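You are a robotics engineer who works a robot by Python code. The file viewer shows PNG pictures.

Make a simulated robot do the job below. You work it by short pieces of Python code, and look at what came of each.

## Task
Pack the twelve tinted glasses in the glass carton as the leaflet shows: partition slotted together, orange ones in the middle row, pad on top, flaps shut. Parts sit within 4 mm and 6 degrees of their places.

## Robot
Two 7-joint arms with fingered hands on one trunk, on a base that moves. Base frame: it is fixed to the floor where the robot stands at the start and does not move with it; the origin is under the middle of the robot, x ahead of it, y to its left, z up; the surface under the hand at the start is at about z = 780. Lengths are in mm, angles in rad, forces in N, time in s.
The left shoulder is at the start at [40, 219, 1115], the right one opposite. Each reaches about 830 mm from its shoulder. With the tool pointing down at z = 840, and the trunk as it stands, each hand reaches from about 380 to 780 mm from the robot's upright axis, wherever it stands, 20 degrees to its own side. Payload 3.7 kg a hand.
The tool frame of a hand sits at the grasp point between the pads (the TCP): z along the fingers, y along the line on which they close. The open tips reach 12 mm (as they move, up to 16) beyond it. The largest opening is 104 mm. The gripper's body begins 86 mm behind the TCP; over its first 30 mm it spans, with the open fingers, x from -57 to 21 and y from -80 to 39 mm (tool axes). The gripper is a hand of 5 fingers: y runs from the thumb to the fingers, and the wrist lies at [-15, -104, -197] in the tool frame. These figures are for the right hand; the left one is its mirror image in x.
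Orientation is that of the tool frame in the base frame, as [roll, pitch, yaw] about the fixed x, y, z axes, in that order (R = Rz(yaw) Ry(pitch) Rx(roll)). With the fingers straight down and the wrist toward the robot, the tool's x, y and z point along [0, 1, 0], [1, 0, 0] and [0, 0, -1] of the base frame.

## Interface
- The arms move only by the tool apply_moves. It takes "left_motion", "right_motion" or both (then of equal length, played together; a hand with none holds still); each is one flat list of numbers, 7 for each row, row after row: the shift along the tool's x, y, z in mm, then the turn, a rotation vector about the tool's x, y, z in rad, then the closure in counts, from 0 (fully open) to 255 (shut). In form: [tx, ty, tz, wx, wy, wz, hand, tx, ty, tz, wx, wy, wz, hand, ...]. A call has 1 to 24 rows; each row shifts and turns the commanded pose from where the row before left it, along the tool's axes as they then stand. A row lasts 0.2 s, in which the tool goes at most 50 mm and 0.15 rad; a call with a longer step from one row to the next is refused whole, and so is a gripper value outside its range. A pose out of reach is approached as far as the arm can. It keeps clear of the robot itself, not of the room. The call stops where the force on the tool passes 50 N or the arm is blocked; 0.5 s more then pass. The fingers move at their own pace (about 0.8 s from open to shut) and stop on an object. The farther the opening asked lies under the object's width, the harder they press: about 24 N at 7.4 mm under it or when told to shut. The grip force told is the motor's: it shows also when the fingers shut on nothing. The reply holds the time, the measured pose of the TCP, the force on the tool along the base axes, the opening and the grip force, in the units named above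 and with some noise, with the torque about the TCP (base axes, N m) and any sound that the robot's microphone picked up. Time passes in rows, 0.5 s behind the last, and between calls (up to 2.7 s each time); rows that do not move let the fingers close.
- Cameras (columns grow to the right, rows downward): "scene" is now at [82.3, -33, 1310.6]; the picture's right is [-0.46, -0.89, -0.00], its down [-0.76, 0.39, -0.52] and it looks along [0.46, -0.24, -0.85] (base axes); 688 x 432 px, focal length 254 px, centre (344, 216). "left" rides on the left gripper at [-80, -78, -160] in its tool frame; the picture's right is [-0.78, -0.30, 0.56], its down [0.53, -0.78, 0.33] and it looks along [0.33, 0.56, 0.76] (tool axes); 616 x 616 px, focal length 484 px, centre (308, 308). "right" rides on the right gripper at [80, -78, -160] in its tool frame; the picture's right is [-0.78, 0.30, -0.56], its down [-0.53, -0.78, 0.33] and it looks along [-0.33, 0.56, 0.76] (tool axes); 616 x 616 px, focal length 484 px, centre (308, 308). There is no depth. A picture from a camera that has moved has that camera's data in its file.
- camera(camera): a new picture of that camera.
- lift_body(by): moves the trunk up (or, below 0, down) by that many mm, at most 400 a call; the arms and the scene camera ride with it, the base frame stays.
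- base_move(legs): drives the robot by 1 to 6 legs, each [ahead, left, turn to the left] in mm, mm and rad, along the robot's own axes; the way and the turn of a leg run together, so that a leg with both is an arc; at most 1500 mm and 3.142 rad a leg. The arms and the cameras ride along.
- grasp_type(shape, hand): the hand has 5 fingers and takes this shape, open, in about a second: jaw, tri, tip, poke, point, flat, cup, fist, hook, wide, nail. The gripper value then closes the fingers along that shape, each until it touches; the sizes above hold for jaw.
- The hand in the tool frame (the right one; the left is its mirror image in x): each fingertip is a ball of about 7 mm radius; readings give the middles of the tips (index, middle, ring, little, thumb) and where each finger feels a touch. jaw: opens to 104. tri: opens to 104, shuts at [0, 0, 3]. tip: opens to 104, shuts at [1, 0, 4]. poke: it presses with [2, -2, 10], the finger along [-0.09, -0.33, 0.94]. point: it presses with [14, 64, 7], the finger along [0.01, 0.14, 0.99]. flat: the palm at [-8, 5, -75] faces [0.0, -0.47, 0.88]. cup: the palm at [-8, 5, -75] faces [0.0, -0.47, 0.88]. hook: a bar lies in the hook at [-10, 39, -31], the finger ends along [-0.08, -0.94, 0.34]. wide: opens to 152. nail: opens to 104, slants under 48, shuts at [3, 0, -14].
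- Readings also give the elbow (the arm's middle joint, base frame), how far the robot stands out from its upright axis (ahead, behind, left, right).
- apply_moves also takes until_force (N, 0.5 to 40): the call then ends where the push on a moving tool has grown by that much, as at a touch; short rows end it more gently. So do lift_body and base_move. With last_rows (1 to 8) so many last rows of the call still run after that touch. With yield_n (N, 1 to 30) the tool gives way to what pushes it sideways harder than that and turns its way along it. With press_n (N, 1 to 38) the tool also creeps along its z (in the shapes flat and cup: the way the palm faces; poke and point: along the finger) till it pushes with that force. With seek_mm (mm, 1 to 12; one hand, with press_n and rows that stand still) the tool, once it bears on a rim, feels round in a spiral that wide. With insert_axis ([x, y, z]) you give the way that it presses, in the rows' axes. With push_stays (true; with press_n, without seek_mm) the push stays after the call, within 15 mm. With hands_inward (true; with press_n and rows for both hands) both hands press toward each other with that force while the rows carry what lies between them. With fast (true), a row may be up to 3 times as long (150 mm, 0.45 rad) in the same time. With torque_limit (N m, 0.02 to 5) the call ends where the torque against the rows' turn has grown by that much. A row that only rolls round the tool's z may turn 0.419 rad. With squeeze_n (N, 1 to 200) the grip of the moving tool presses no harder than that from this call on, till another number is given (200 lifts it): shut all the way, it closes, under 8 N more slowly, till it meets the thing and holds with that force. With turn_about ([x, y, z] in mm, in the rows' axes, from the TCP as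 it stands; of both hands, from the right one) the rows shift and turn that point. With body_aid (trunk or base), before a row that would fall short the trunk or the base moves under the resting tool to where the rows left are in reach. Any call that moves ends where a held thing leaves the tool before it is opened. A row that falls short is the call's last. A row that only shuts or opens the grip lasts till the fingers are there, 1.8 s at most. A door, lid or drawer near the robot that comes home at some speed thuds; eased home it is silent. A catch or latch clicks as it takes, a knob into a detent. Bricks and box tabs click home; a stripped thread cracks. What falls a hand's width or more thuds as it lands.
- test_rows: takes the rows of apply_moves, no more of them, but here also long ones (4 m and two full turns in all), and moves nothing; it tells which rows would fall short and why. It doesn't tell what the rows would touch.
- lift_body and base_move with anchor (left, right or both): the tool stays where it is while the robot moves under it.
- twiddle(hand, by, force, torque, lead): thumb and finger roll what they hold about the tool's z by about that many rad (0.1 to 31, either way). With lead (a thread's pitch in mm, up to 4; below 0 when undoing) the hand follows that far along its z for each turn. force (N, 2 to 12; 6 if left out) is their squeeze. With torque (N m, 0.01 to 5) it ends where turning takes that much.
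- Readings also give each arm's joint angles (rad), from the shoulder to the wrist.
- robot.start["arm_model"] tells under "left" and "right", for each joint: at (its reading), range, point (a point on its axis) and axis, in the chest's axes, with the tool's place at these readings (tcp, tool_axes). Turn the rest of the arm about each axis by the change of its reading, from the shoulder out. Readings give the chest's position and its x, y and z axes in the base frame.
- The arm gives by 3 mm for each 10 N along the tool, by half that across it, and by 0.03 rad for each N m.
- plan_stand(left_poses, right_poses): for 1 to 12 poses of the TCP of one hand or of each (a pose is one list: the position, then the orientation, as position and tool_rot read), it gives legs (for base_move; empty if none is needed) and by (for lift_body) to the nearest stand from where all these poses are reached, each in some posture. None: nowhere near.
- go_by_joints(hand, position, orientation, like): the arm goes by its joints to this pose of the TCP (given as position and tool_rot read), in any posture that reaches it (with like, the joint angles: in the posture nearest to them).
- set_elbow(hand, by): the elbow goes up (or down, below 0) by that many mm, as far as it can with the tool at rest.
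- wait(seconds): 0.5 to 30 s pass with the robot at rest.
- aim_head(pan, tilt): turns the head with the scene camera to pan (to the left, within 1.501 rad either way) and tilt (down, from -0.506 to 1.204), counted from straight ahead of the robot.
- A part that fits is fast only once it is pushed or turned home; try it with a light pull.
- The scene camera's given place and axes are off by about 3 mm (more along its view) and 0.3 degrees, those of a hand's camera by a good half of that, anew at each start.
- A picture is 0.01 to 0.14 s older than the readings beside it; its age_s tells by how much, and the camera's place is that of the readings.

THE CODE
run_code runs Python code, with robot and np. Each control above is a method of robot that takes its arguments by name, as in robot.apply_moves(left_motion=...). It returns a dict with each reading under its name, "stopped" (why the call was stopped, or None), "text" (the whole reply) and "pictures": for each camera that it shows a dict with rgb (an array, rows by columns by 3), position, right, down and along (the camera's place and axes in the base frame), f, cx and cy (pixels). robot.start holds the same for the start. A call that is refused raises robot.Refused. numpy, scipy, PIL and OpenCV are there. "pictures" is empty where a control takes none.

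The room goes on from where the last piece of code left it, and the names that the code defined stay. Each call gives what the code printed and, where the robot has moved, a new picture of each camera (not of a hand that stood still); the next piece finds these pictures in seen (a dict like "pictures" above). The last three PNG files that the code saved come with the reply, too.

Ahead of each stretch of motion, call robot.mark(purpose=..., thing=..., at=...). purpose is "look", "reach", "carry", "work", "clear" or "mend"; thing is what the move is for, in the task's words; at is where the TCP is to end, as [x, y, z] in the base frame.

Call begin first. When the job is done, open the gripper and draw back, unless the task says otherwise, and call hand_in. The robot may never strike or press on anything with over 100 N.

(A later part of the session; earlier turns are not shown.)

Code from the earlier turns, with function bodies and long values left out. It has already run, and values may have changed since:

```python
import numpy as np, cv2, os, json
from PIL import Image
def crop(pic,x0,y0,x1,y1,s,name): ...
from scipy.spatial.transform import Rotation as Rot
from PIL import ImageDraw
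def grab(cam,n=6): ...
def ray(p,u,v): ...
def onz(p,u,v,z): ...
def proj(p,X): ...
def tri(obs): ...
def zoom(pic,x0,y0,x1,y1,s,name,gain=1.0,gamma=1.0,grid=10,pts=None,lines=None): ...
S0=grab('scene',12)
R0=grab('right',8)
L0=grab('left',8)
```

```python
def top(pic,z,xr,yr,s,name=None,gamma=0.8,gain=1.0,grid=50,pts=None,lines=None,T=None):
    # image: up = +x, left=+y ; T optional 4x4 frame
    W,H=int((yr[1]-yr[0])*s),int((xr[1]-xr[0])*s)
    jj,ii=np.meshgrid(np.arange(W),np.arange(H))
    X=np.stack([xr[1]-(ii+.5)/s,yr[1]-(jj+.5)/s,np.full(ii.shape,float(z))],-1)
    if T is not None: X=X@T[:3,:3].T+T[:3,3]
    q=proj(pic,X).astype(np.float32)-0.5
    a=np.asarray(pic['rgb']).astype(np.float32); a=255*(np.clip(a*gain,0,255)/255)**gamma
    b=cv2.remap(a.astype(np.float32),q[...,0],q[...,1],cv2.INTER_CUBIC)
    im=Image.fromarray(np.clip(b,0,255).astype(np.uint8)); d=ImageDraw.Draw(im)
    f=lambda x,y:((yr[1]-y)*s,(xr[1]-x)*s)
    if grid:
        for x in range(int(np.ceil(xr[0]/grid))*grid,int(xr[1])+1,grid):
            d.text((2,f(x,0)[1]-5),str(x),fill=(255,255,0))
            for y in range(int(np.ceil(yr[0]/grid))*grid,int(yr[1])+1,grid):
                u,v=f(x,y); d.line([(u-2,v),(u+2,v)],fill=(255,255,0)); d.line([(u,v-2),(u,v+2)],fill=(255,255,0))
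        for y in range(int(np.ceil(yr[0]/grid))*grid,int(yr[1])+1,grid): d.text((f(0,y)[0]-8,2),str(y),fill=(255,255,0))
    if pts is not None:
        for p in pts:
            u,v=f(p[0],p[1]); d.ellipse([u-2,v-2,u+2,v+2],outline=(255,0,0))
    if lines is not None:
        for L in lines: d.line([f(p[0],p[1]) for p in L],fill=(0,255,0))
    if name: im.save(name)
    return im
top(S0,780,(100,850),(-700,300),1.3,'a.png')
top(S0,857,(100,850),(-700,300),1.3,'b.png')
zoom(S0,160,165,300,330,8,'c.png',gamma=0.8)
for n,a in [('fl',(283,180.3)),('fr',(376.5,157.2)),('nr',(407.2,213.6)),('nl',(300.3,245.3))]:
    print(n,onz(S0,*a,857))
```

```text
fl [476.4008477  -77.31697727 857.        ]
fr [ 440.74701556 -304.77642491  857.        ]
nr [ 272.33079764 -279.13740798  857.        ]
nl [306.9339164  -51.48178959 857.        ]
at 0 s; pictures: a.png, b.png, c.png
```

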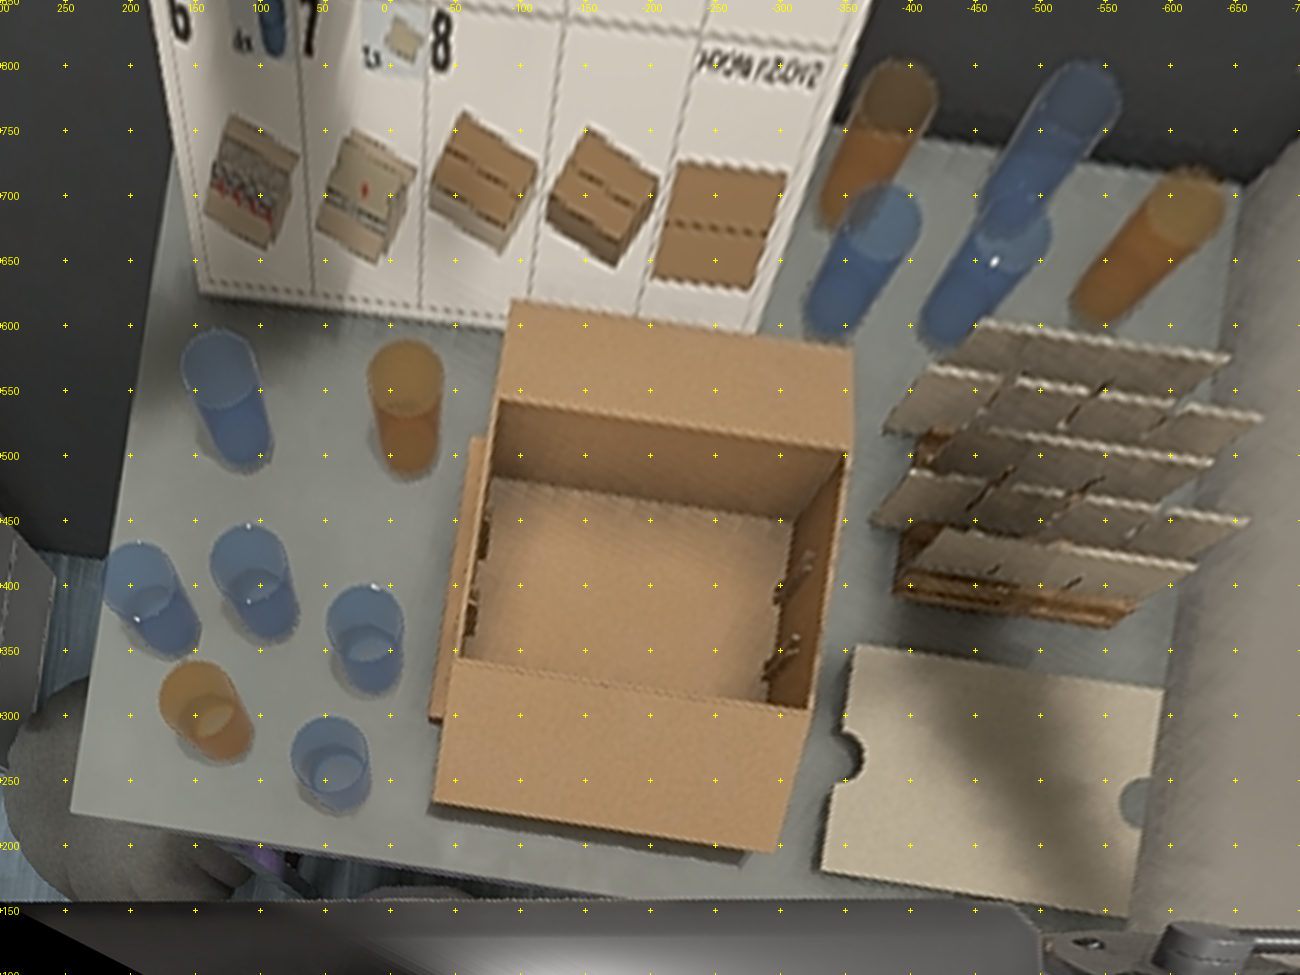

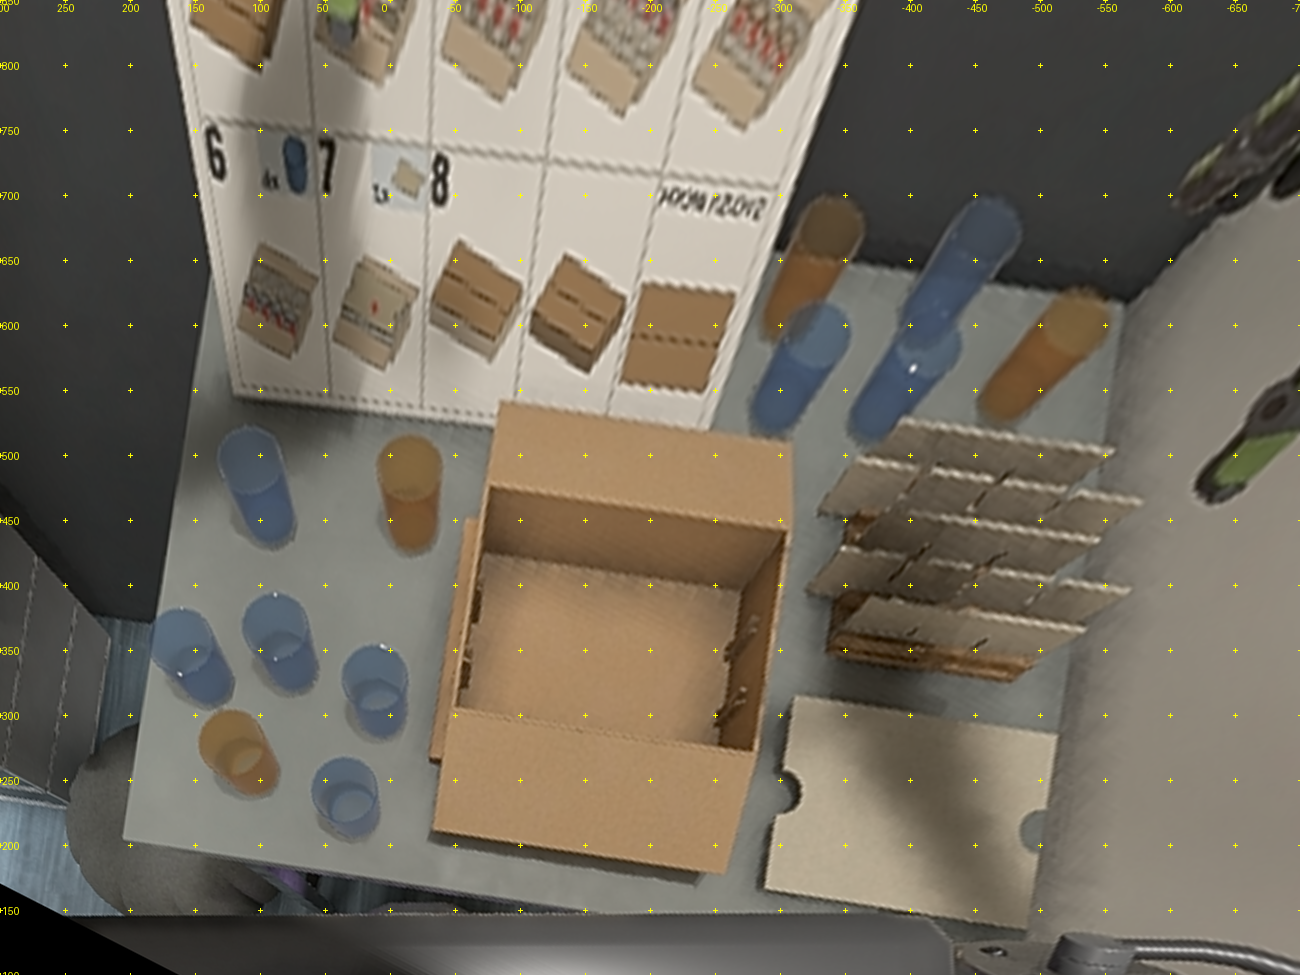

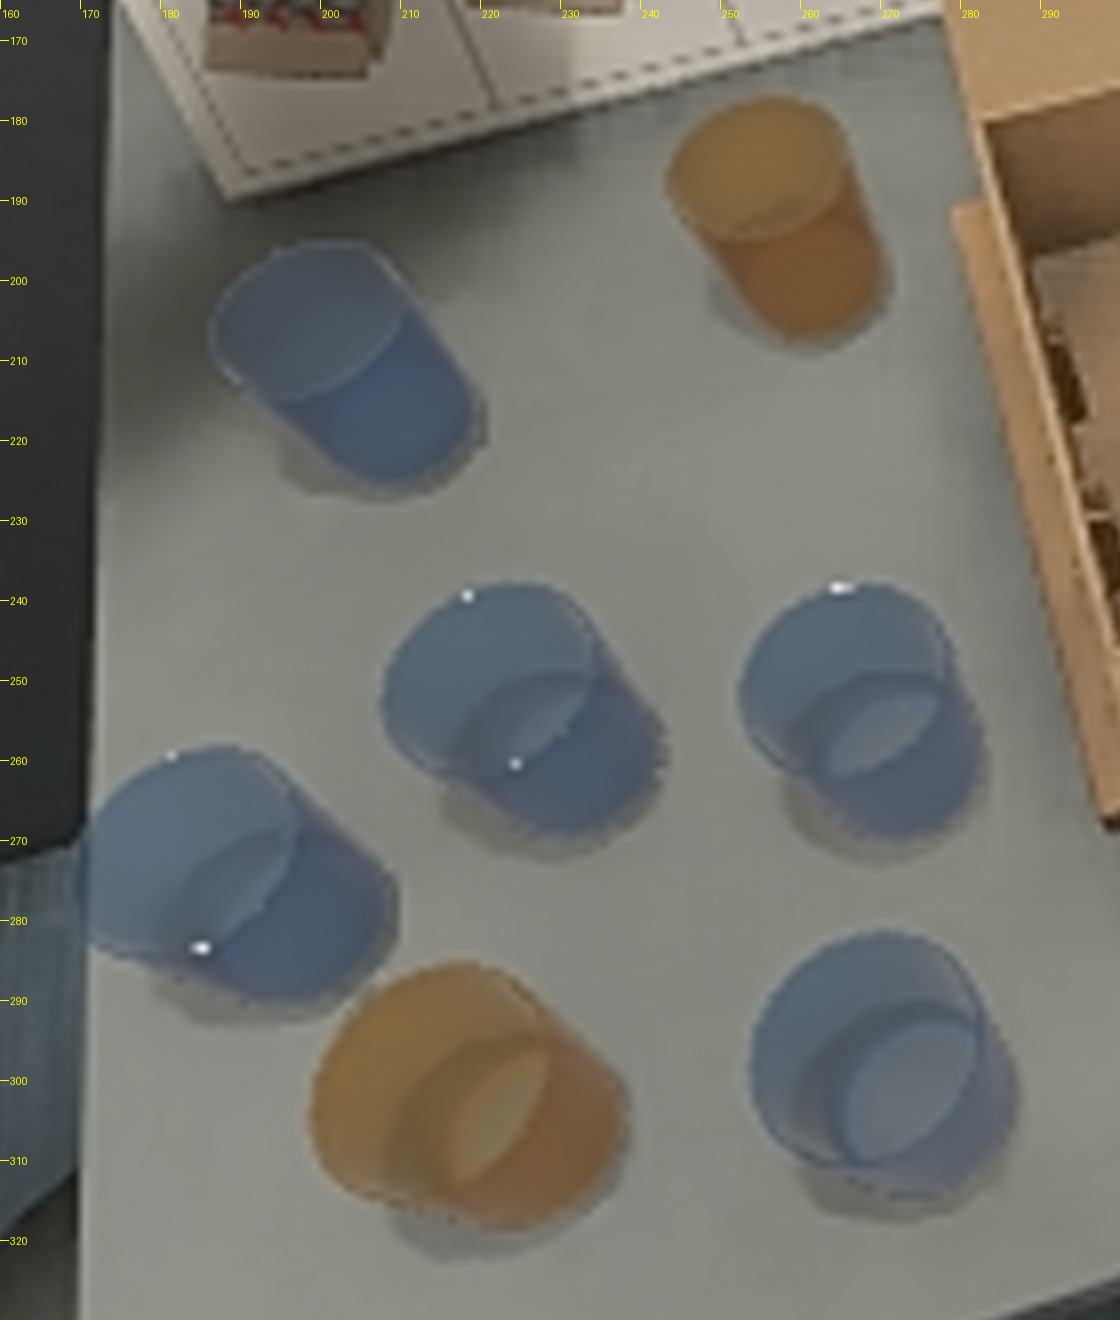

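```python
zoom(S0,400,160,540,265,9,'a.png',gamma=0.8)
zoom(R0,0,0,616,616,2,'b.png',gamma=0.6,grid=50)
zoom(S0,0,0,688,432,2,'c.png',gamma=0.6,grid=50)
```

```text
at 0 s; pictures: a.png, b.png, c.png
```

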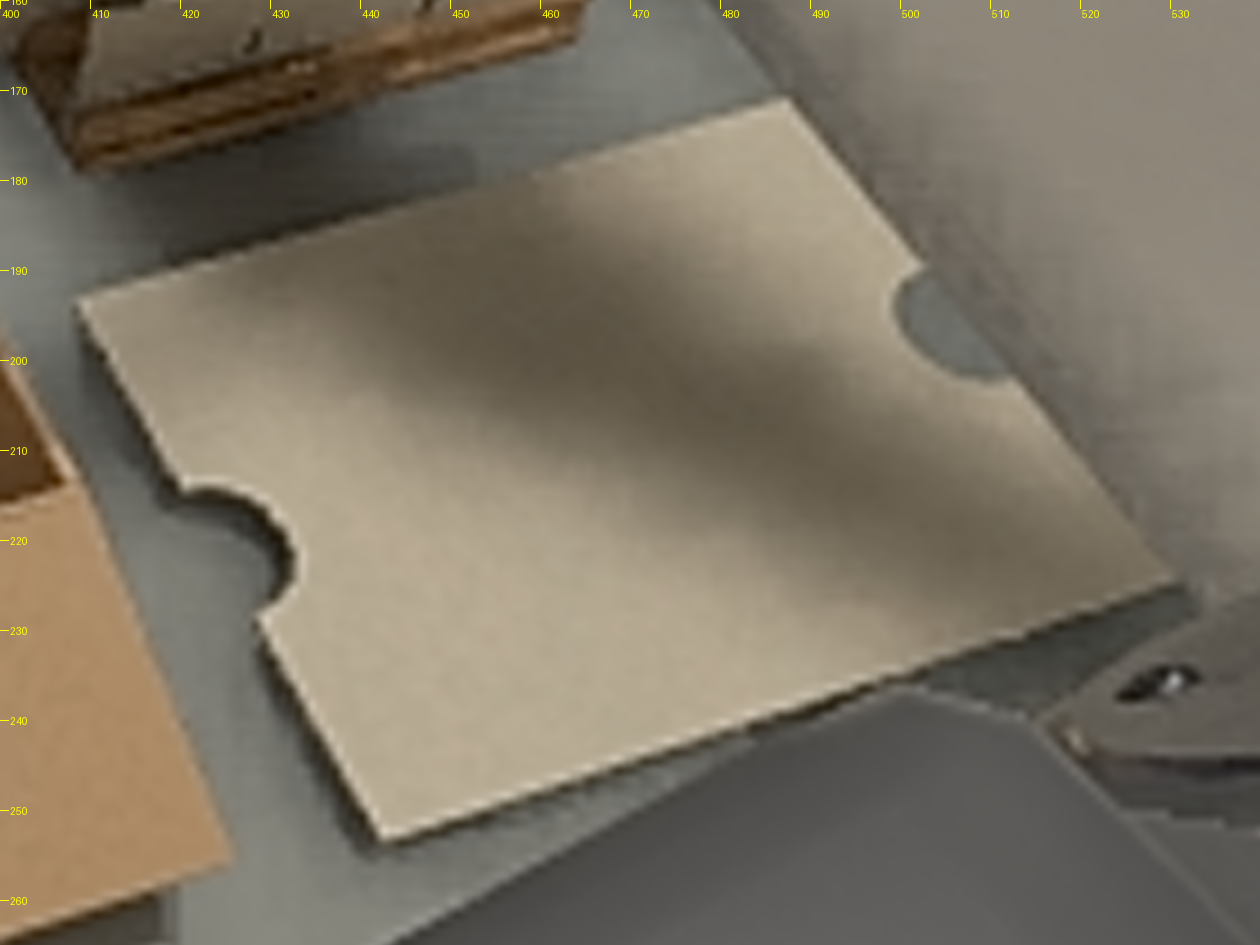

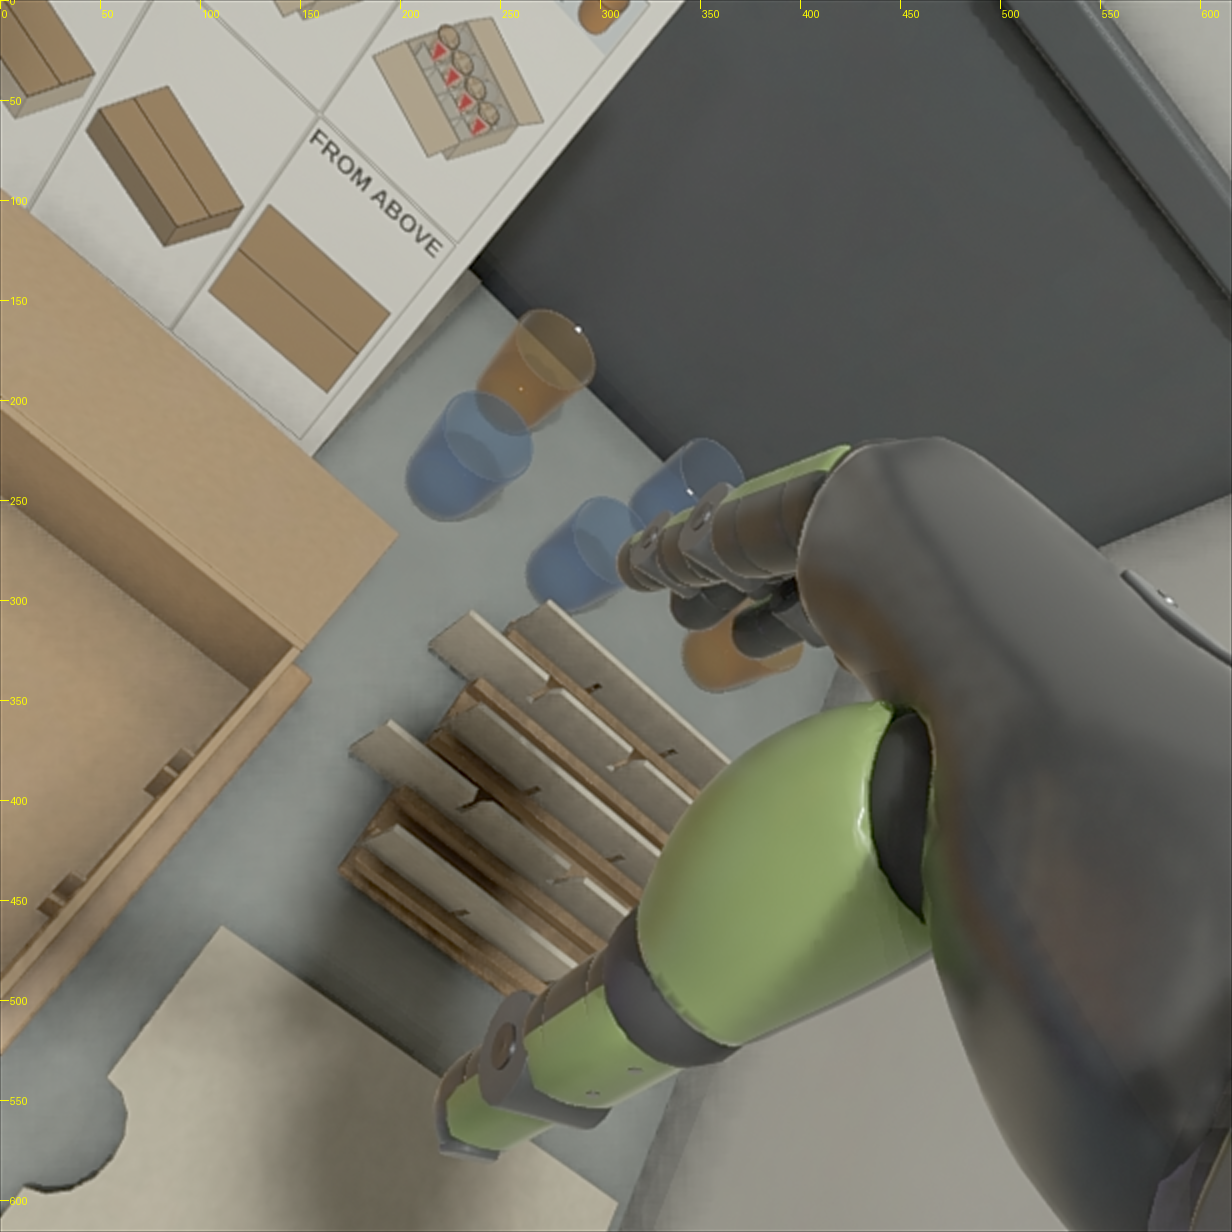

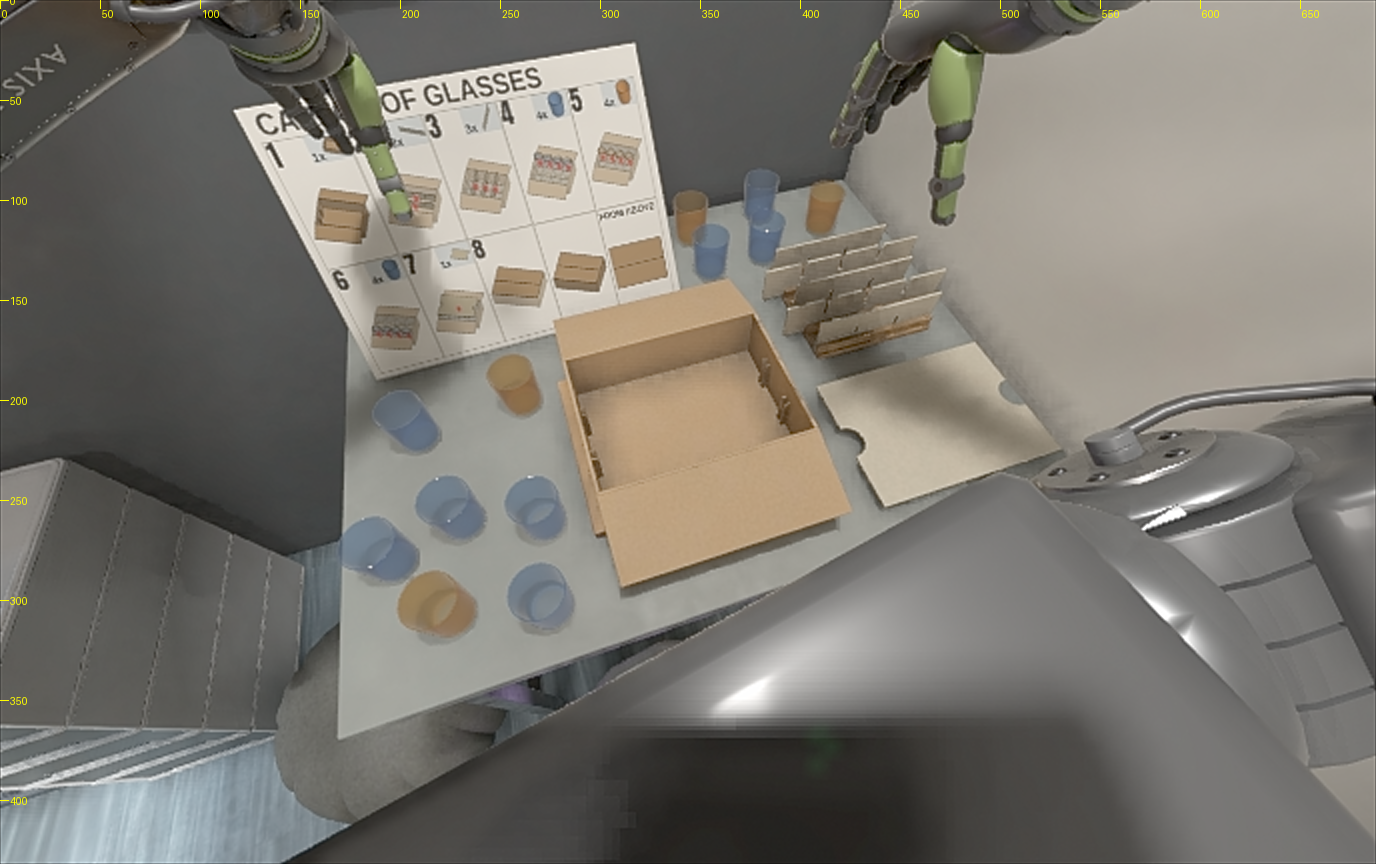

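```python
def planen(p,a,b):
    o,d1=ray(p,*a);o,d2=ray(p,*b);n=np.cross(d1,d2);return o,n/np.linalg.norm(n)
def isect(p,u,v,pl):
    o,d=ray(p,u,v);return o+d*((pl[0]-o)@pl[1])/(d@pl[1])
pl=planen(R0,(550,273),(616,248))
for q in[(422.5,89),(425.5,77),(437,30)]: print('corner',isect(S0,*q,pl))
print('table far right',onz(S0,421.5,89.8,780),'edge',onz(S0,487,168,780), 'near left',onz(S0,169,369.5,780),onz(S0,174,163,780))
print('pad FR',tri([(S0,487.7,170.8),(R0,308.5,600.5)]),'FL',tri([(S0,408.3,193.3),(R0,110.7,462.7)]),'notch',tri([(S0,420.2,214.7),(R0,53.7,538.3)]))
print('leaflet BL',tri([(S0,188.3,190.2),(L0,341.5,488)]),'TL',tri([(S0,116.8,55),(L0,138,211)]))
print('leaf pt',tri([(S0,323,54+0),(R0,325,2)]))
print('leaf cross',tri([(S0,298.5,105.3),(R0,160,58)]))
for z in(780,785,790,795):
    c=[onz(S0,*q,z) for q in[(408.3,193.3),(487.7,170.8),(531.5,224.7),(442.3,253.3)]]
    print(z,np.round(c,1).tolist(),[round(np.linalg.norm(c[i]-c[i-1]),1) for i in range(4)])
zoom(R0,0,440,160,616,7,'a.png',gamma=0.7)
zoom(R0,190,140,410,360,5.5,'b.png',gamma=0.7)
zoom(L0,330,480,616,616,4.5,'c.png',gamma=0.7)
```

```text
corner [ 621.8309153  -575.49428215  853.53449695]
corner [ 647.72674448 -600.12625333  870.5351389 ]
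corner [ 762.63841089 -708.87063326  932.41998407]
table far right [ 706.37987408 -656.83428028  780.        ] edge [ 327.39664858 -601.78800731  780.        ] near left [225.81622883 246.05789031 780.        ] [741.55365938 166.04688874 780.        ]
pad FR (array([ 308.31942576, -563.70931557,  807.38901064]), [array([-1.5,  0. ]), array([1.8, 3.7])]) FL (array([ 344.20630942, -343.35639511,  803.25405615]), [array([-0.7, -0.3]), array([0.3, 2.3])]) notch (array([ 281.21303403, -334.06033008,  800.21648165]), [array([-0.9, -0.3]), array([0.5, 3.1])])
leaflet BL (array([621.15370982, 146.31371732, 784.24492913]), [array([-0.5, -0.1]), array([ 1.2, -0.1])]) TL (array([ 854.4286606 ,  142.69151058, 1003.3352047 ]), [array([4.5, 3.3]), array([-10.4,  -2.5])])
leaf pt (array([ 668.87466973, -275.39232305, 1017.76266596]), [array([-1.4, -8.4]), array([-14.1,  17.5])])
leaf cross (array([ 644.37838709, -190.5967243 ,  908.22046263]), [array([-0.1, -0.2]), array([-0.2,  0.5])])
780 [[354.7, -358.7, 780.0], [318.8, -596.2, 780.0], [142.9, -568.1, 780.0], [181.4, -331.2, 780.0]] [np.float64(175.4), np.float64(240.2), np.float64(178.2), np.float64(240.0)]
785 [[352.1, -355.6, 785.0], [316.6, -590.9, 785.0], [142.3, -563.1, 785.0], [180.5, -328.4, 785.0]] [np.float64(173.8), np.float64(238.0), np.float64(176.5), np.float64(237.8)]
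790 [[349.6, -352.6, 790.0], [314.4, -585.6, 790.0], [141.7, -558.0, 790.0], [179.6, -325.6, 790.0]] [np.float64(172.1), np.float64(235.7), np.float64(174.8), np.float64(235.5)]
795 [[347.0, -349.5, 795.0], [312.1, -580.3, 795.0], [141.2, -553.0, 795.0], [178.6, -322.8, 795.0]] [np.float64(170.5), np.float64(233.4), np.float64(173.2), np.float64(233.2)]
at 0 s; pictures: a.png, b.png, c.png
```

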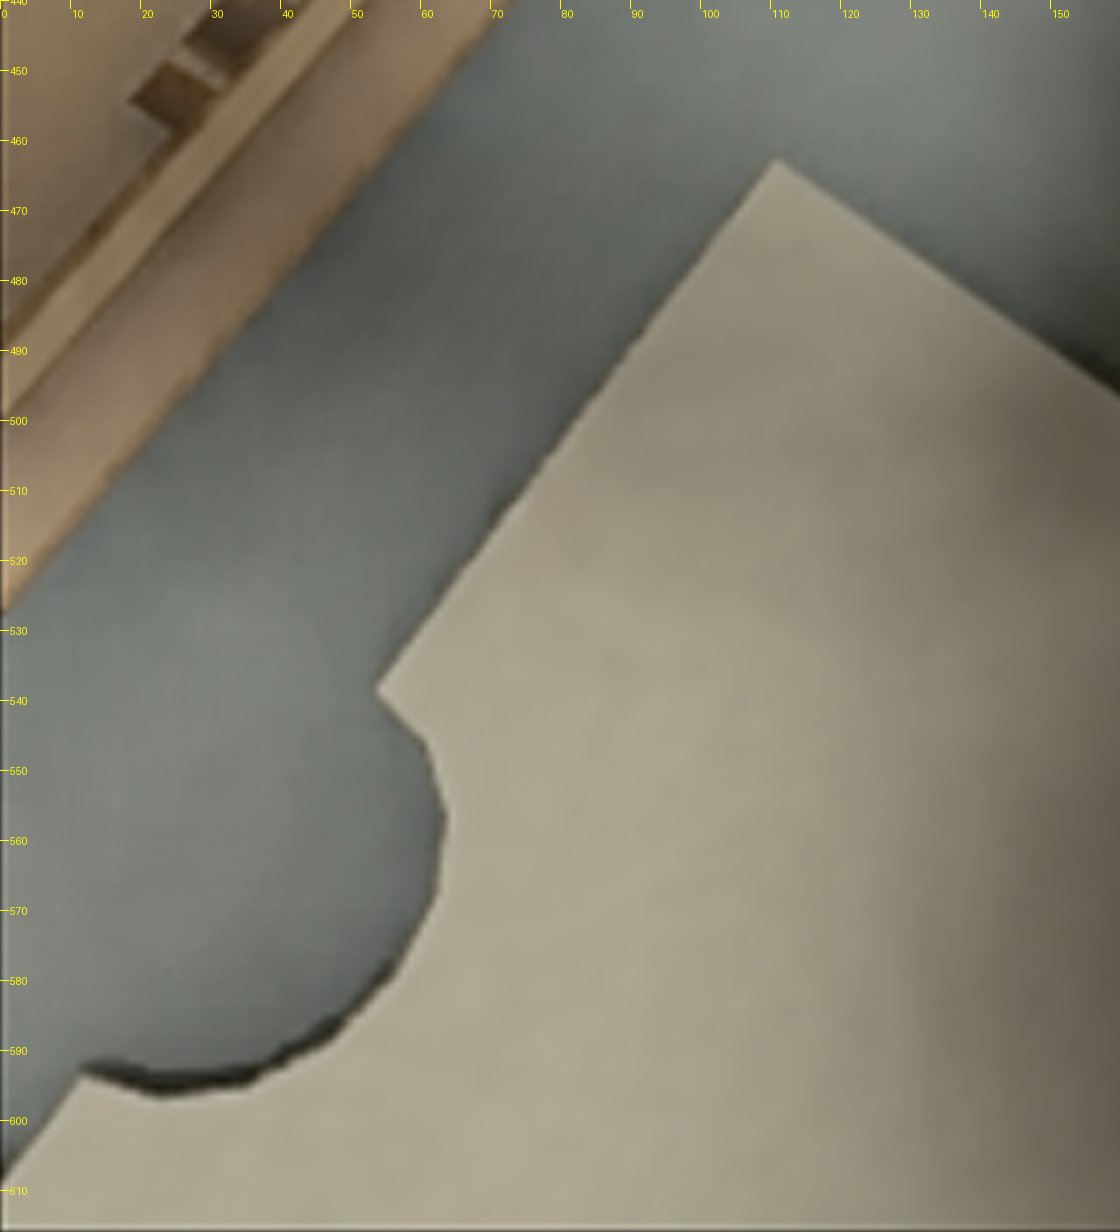

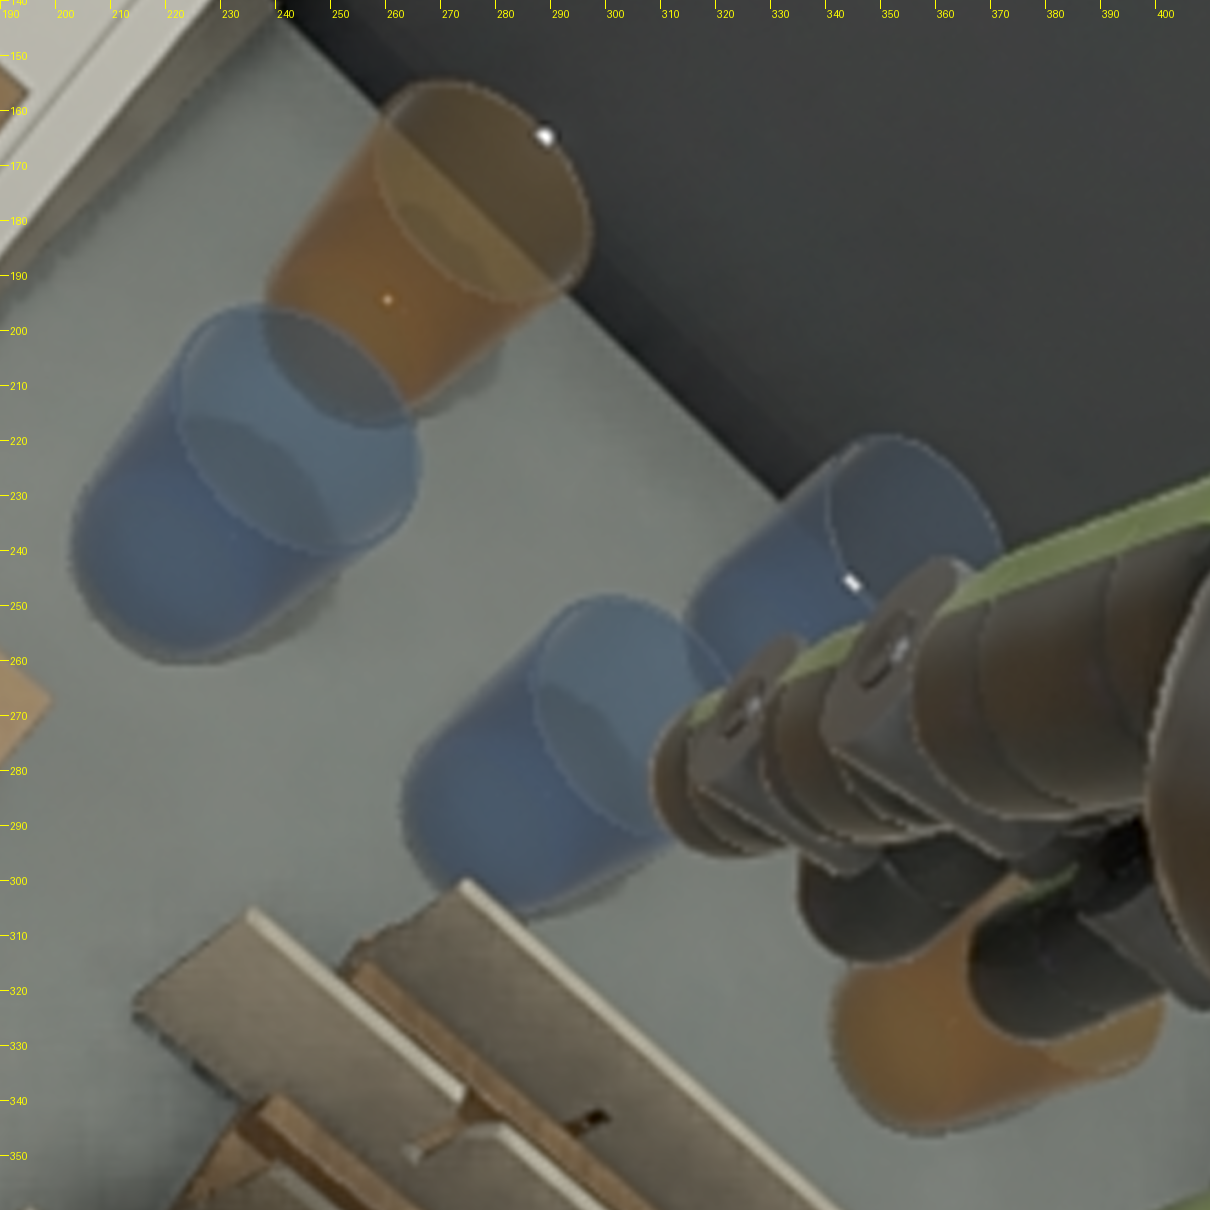

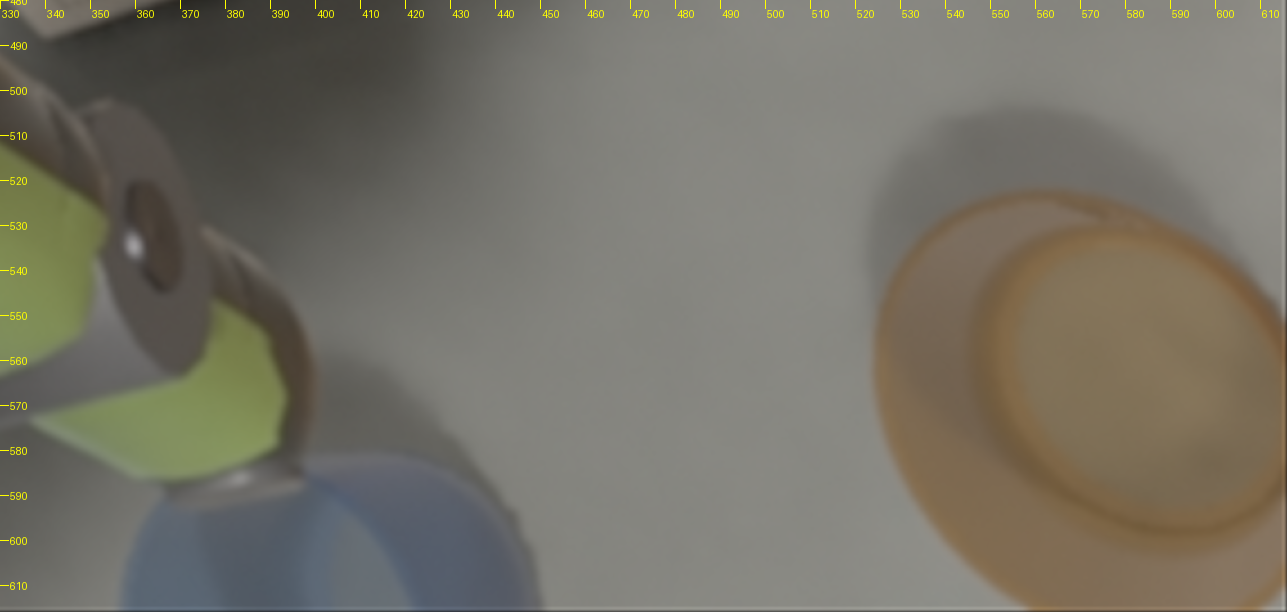

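```python
AM=robot.start['arm_model']
def fk(side,q,full=False):
    m=AM[side];Rm=np.eye(3);t=np.zeros(3);pts=[];axs=[]
    for i in range(7):
        p=np.array(m['point'][i]);a=np.array(m['axis'][i]);a=a/np.linalg.norm(a)
        pts.append(Rm@p+t);axs.append(Rm@a)
        Ri=Rot.from_rotvec(a*(q[i]-m['at'][i])).as_matrix()
        t=Rm@(p-Ri@p)+t;Rm=Rm@Ri
    P=Rm@np.array(m['tcp'])+t;A=Rm@np.array(m['tool_axes']).T
    return (P,A,np.array(pts),np.array(axs)) if full else (P,A)
for s in('left','right'):
    print(fk(s,robot.start[s+'_joint angles'],True))
robot.mark(purpose='look',thing='wall beside the table',at=[348.5,-348.6,1075.7])
r=robot.aim_head(pan=-1.35,tilt=1.0)
print(r['text'])
W0=grab('scene',6)
zoom(W0,0,0,688,432,2,'a.png',gamma=0.7,grid=50)
print({k:v for k,v in W0.items() if k!='rgb'})
```

```text
(array([583.55785226,  12.26644301, -66.29529274]), array([[ 4.02335200e-04,  9.99998778e-01,  2.05900072e-03],
       [ 1.00000102e+00, -4.02207524e-04, -1.48984412e-03],
       [-1.48901729e-03,  2.05959753e-03, -9.99999955e-01]]), array([[3.87000000e+01, 1.52300000e+02, 4.00000000e-01],
       [3.87000013e+01, 2.20800000e+02, 3.00000000e-01],
       [1.29308415e+02, 2.44199014e+02, 1.76574615e+01],
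       [3.44831540e+02, 2.79595408e+02, 6.19479549e+01],
       [3.99804341e+02, 2.04853699e+02, 8.58803194e+01],
       [4.78734061e+02, 2.75881487e+01, 1.30644970e+02],
       [5.11862960e+02, 2.76016139e+01, 8.68668272e+01]]), array([[ 0.        , -0.99999888,  0.0015    ],
       [-0.18824466,  0.00150018,  0.98212102],
       [-0.95205765, -0.24578172, -0.18214715],
       [ 0.22195469, -0.14518831, -0.96418695],
       [-0.39623372,  0.8901    , -0.22521283],
       [ 0.71138553,  0.45268898,  0.53759028],
       [-0.60349651,  0.00135472,  0.79736449]]))
(array([ 345.94753886, -344.55485241,  -36.5761416 ]), array([[-5.52101661e-04,  1.00000159e+00,  1.40155874e-03],
       [ 1.00000146e+00,  5.48904704e-04, -1.49335611e-03],
       [-1.49320732e-03,  1.40165679e-03, -1.00000319e+00]]), array([[  38.7       , -148.9       ,    0.9       ],
       [  38.69999864, -217.5       ,    1.        ],
       [  12.32485907, -291.8999814 ,   54.01240214],
       [ -30.31299363, -468.00410607,  183.92722343],
       [  61.99970808, -442.34812951,  184.88428624],
       [ 241.32682738, -359.22945777,  160.50620815],
       [ 274.48745301, -359.28916647,  116.67631717]]), array([[ 0.00000000e+00, -9.99998875e-01,  1.49999831e-03],
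       [-8.95096151e-01, -6.99358466e-04, -4.45872618e-01],
       [-2.76941995e-01, -7.82809163e-01,  5.57236884e-01],
       [-1.78716492e-01,  6.11761536e-01,  7.70589540e-01],
       [ 9.00433703e-01,  4.17390630e-01, -1.22491671e-01],
       [ 4.33621533e-01, -8.39012243e-01,  3.28680426e-01],
       [ 6.02876512e-01, -8.66131161e-04, -7.97834043e-01]]))
clock: 1.6
left_position: [586.0, 10.6, 1047.1]
left_tool_rot: [-3.138, -0.001, 1.571]
left_ft_force: [0.0, -0.2, 0.2]
left_torque: [0.01, -0.03, 0.04]
left_finger_gap: 103.7
left_finger_force: 0.1
left_shape: jaw
left_fingertips: [[-6.8, 58.2, 3.1], [11.0, 57.8, 3.9], [28.1, 60.0, 0.7], [43.1, 57.1, -19.6], [-0.3, -58.9, 1.8]]
left_joint angles: [1.759, 0.248, -1.422, 1.368, -2.009, 1.511, -2.042]
left_elbow: [346.3, 278.2, 1177.4]
right_position: [348.4, -348.4, 1075.3]
right_tool_rot: [-3.139, -0.001, 1.57]
right_ft_force: [-0.4, 0.1, -0.9]
right_torque: [0.05, -0.01, 0.01]
right_finger_gap: 103.6
right_finger_force: 0.0
right_shape: jaw
right_fingertips: [[5.7, 58.3, 2.5], [-10.8, 59.2, 4.4], [-28.2, 59.5, 0.4], [-43.2, 57.6, -19.4], [0.1, -59.5, 1.0]]
right_joint angles: [0.461, 2.241, -0.185, 2.272, 1.913, -0.876, 0.576]
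right_elbow: [-28.6, -471.5, 1300.7]
trunk travel left (down, up): [-352.0, 119.0]
robot x, y, heading: [-3.1, -1.3, -0.01]
stands out: [662.0, 373.0, 345.0, 550.0]
chest position: [2.6, -1.7, 1113.3]
chest axes: [[1.0, 0.0, -0.0012], [0.0, 1.0, 0.0015], [0.0012, -0.0015, 1.0]]
head pan, tilt: [-1.349, 1.0]
{'position': array([  36.9,  -70. , 1312.2]), 'right': array([-9.755e-01, -2.202e-01,  8.000e-04]), 'down': array([-0.1858,  0.8214, -0.5393]), 'along': array([ 0.1181, -0.5262, -0.8421]), 'f': 253.6, 'cx': 344.0, 'cy': 216.0, 'age_s': 0.103, 'read': {'stopped': None, 'taken': ''}}
at 2 s; pictures: scene, a.png
```

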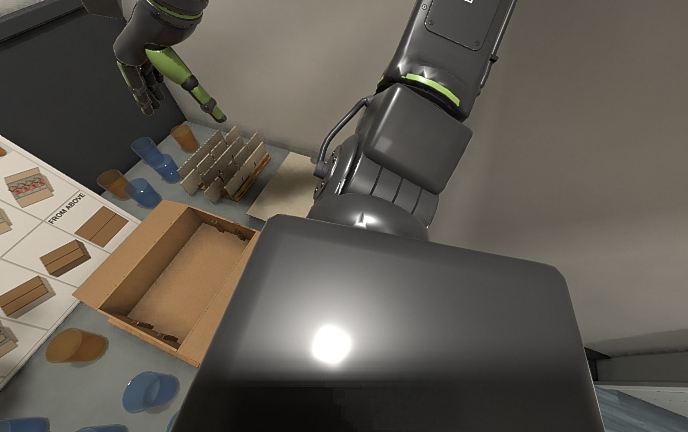

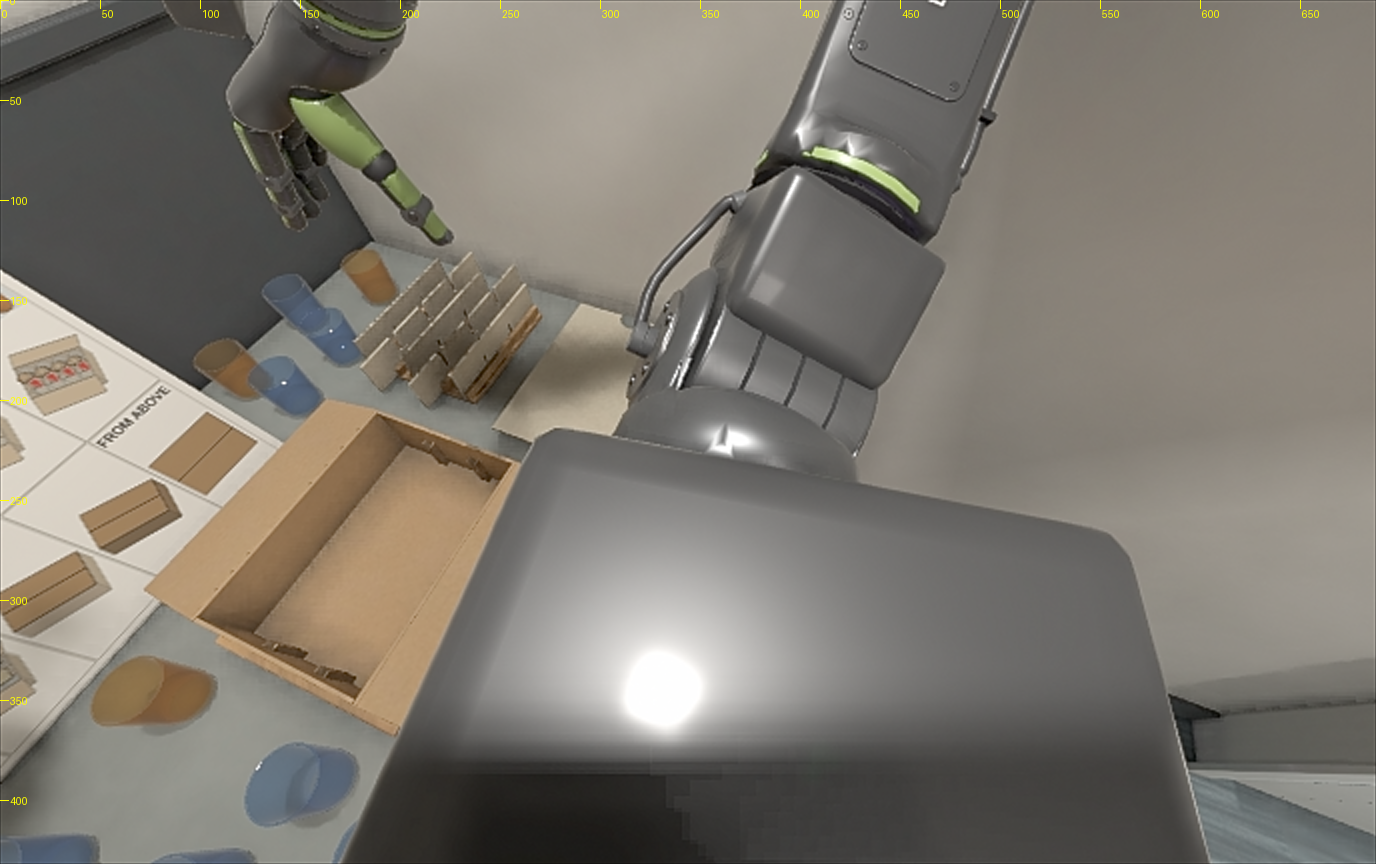

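```python
zoom(W0,570,300,688,432,8,'a.png',gamma=0.5)
zoom(W0,140,60,300,220,7,'b.png',gamma=0.7)
for z in (0,80): print(z,onz(W0,585,347,z),onz(W0,610,357,z),onz(W0,597,384,z),onz(W0,688,427,z))
CY=np.radians(-8.75); 
def frame(c,yaw):
    T=np.eye(4);T[:3,:3]=Rot.from_euler('z',yaw).as_matrix();T[:2,3]=c;return T
TC=frame([374.1,-178.2],CY)
def toC(X): return (np.asarray(X,float)-TC[:3,3])@TC[:3,:3]
def frC(X): return np.asarray(X,float)@TC[:3,:3].T+TC[:3,3]
print(toC(onz(W0,585,347,0)),toC(onz(W0,610,357,0)),toC([-28.6,-471.5,1300]),toC([-3,-1.3,0]))
def az(p,u,v):
    o,d=ray(p,u,v);return toC(o)[:2],np.degrees(np.arctan2(*(d@TC[:3,:3])[1::-1]))
for q in[(S0,422.5,89),(S0,425.5,77),(R0,550,273),(R0,616,248),(W0,185.5,119.5),(W0,165,85)]: print(az(*q))
```

```text
0 [-1023.37328807  -434.57799455     0.        ] [-1122.69595775  -415.52508503     0.        ] [-1034.01573884  -290.85979847     0.        ] [-1346.5198841  -213.939271      0.       ]
80 [-958.73233163 -412.35101729   80.        ] [-1051.99966403  -394.45969348    80.        ] [-968.72595138 -277.39479018   80.        ] [-1262.17787013  -205.1638239     80.        ]
[-1342.20772116  -465.98251064     0.        ] [-1443.2728181   -462.26064904     0.        ] [-353.3953911  -351.14651864 1300.        ] [-399.62175261  117.47542227    0.        ]
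(array([-310.49220443,   99.12048723]), np.float64(-36.40691685364995))
(array([-310.49220443,   99.12048723]), np.float64(-36.335977973333264))
(array([ -88.04936957, -103.70129468]), np.float64(-33.21575165986082))
(array([ -88.04936957, -103.70129468]), np.float64(-33.43491783703076))
(array([-349.73525172,   55.64470961]), np.float64(-32.535640505747544))
(array([-349.73525172,   55.64470961]), np.float64(-32.62541339064683))
at 2 s; pictures: a.png, b.png
```

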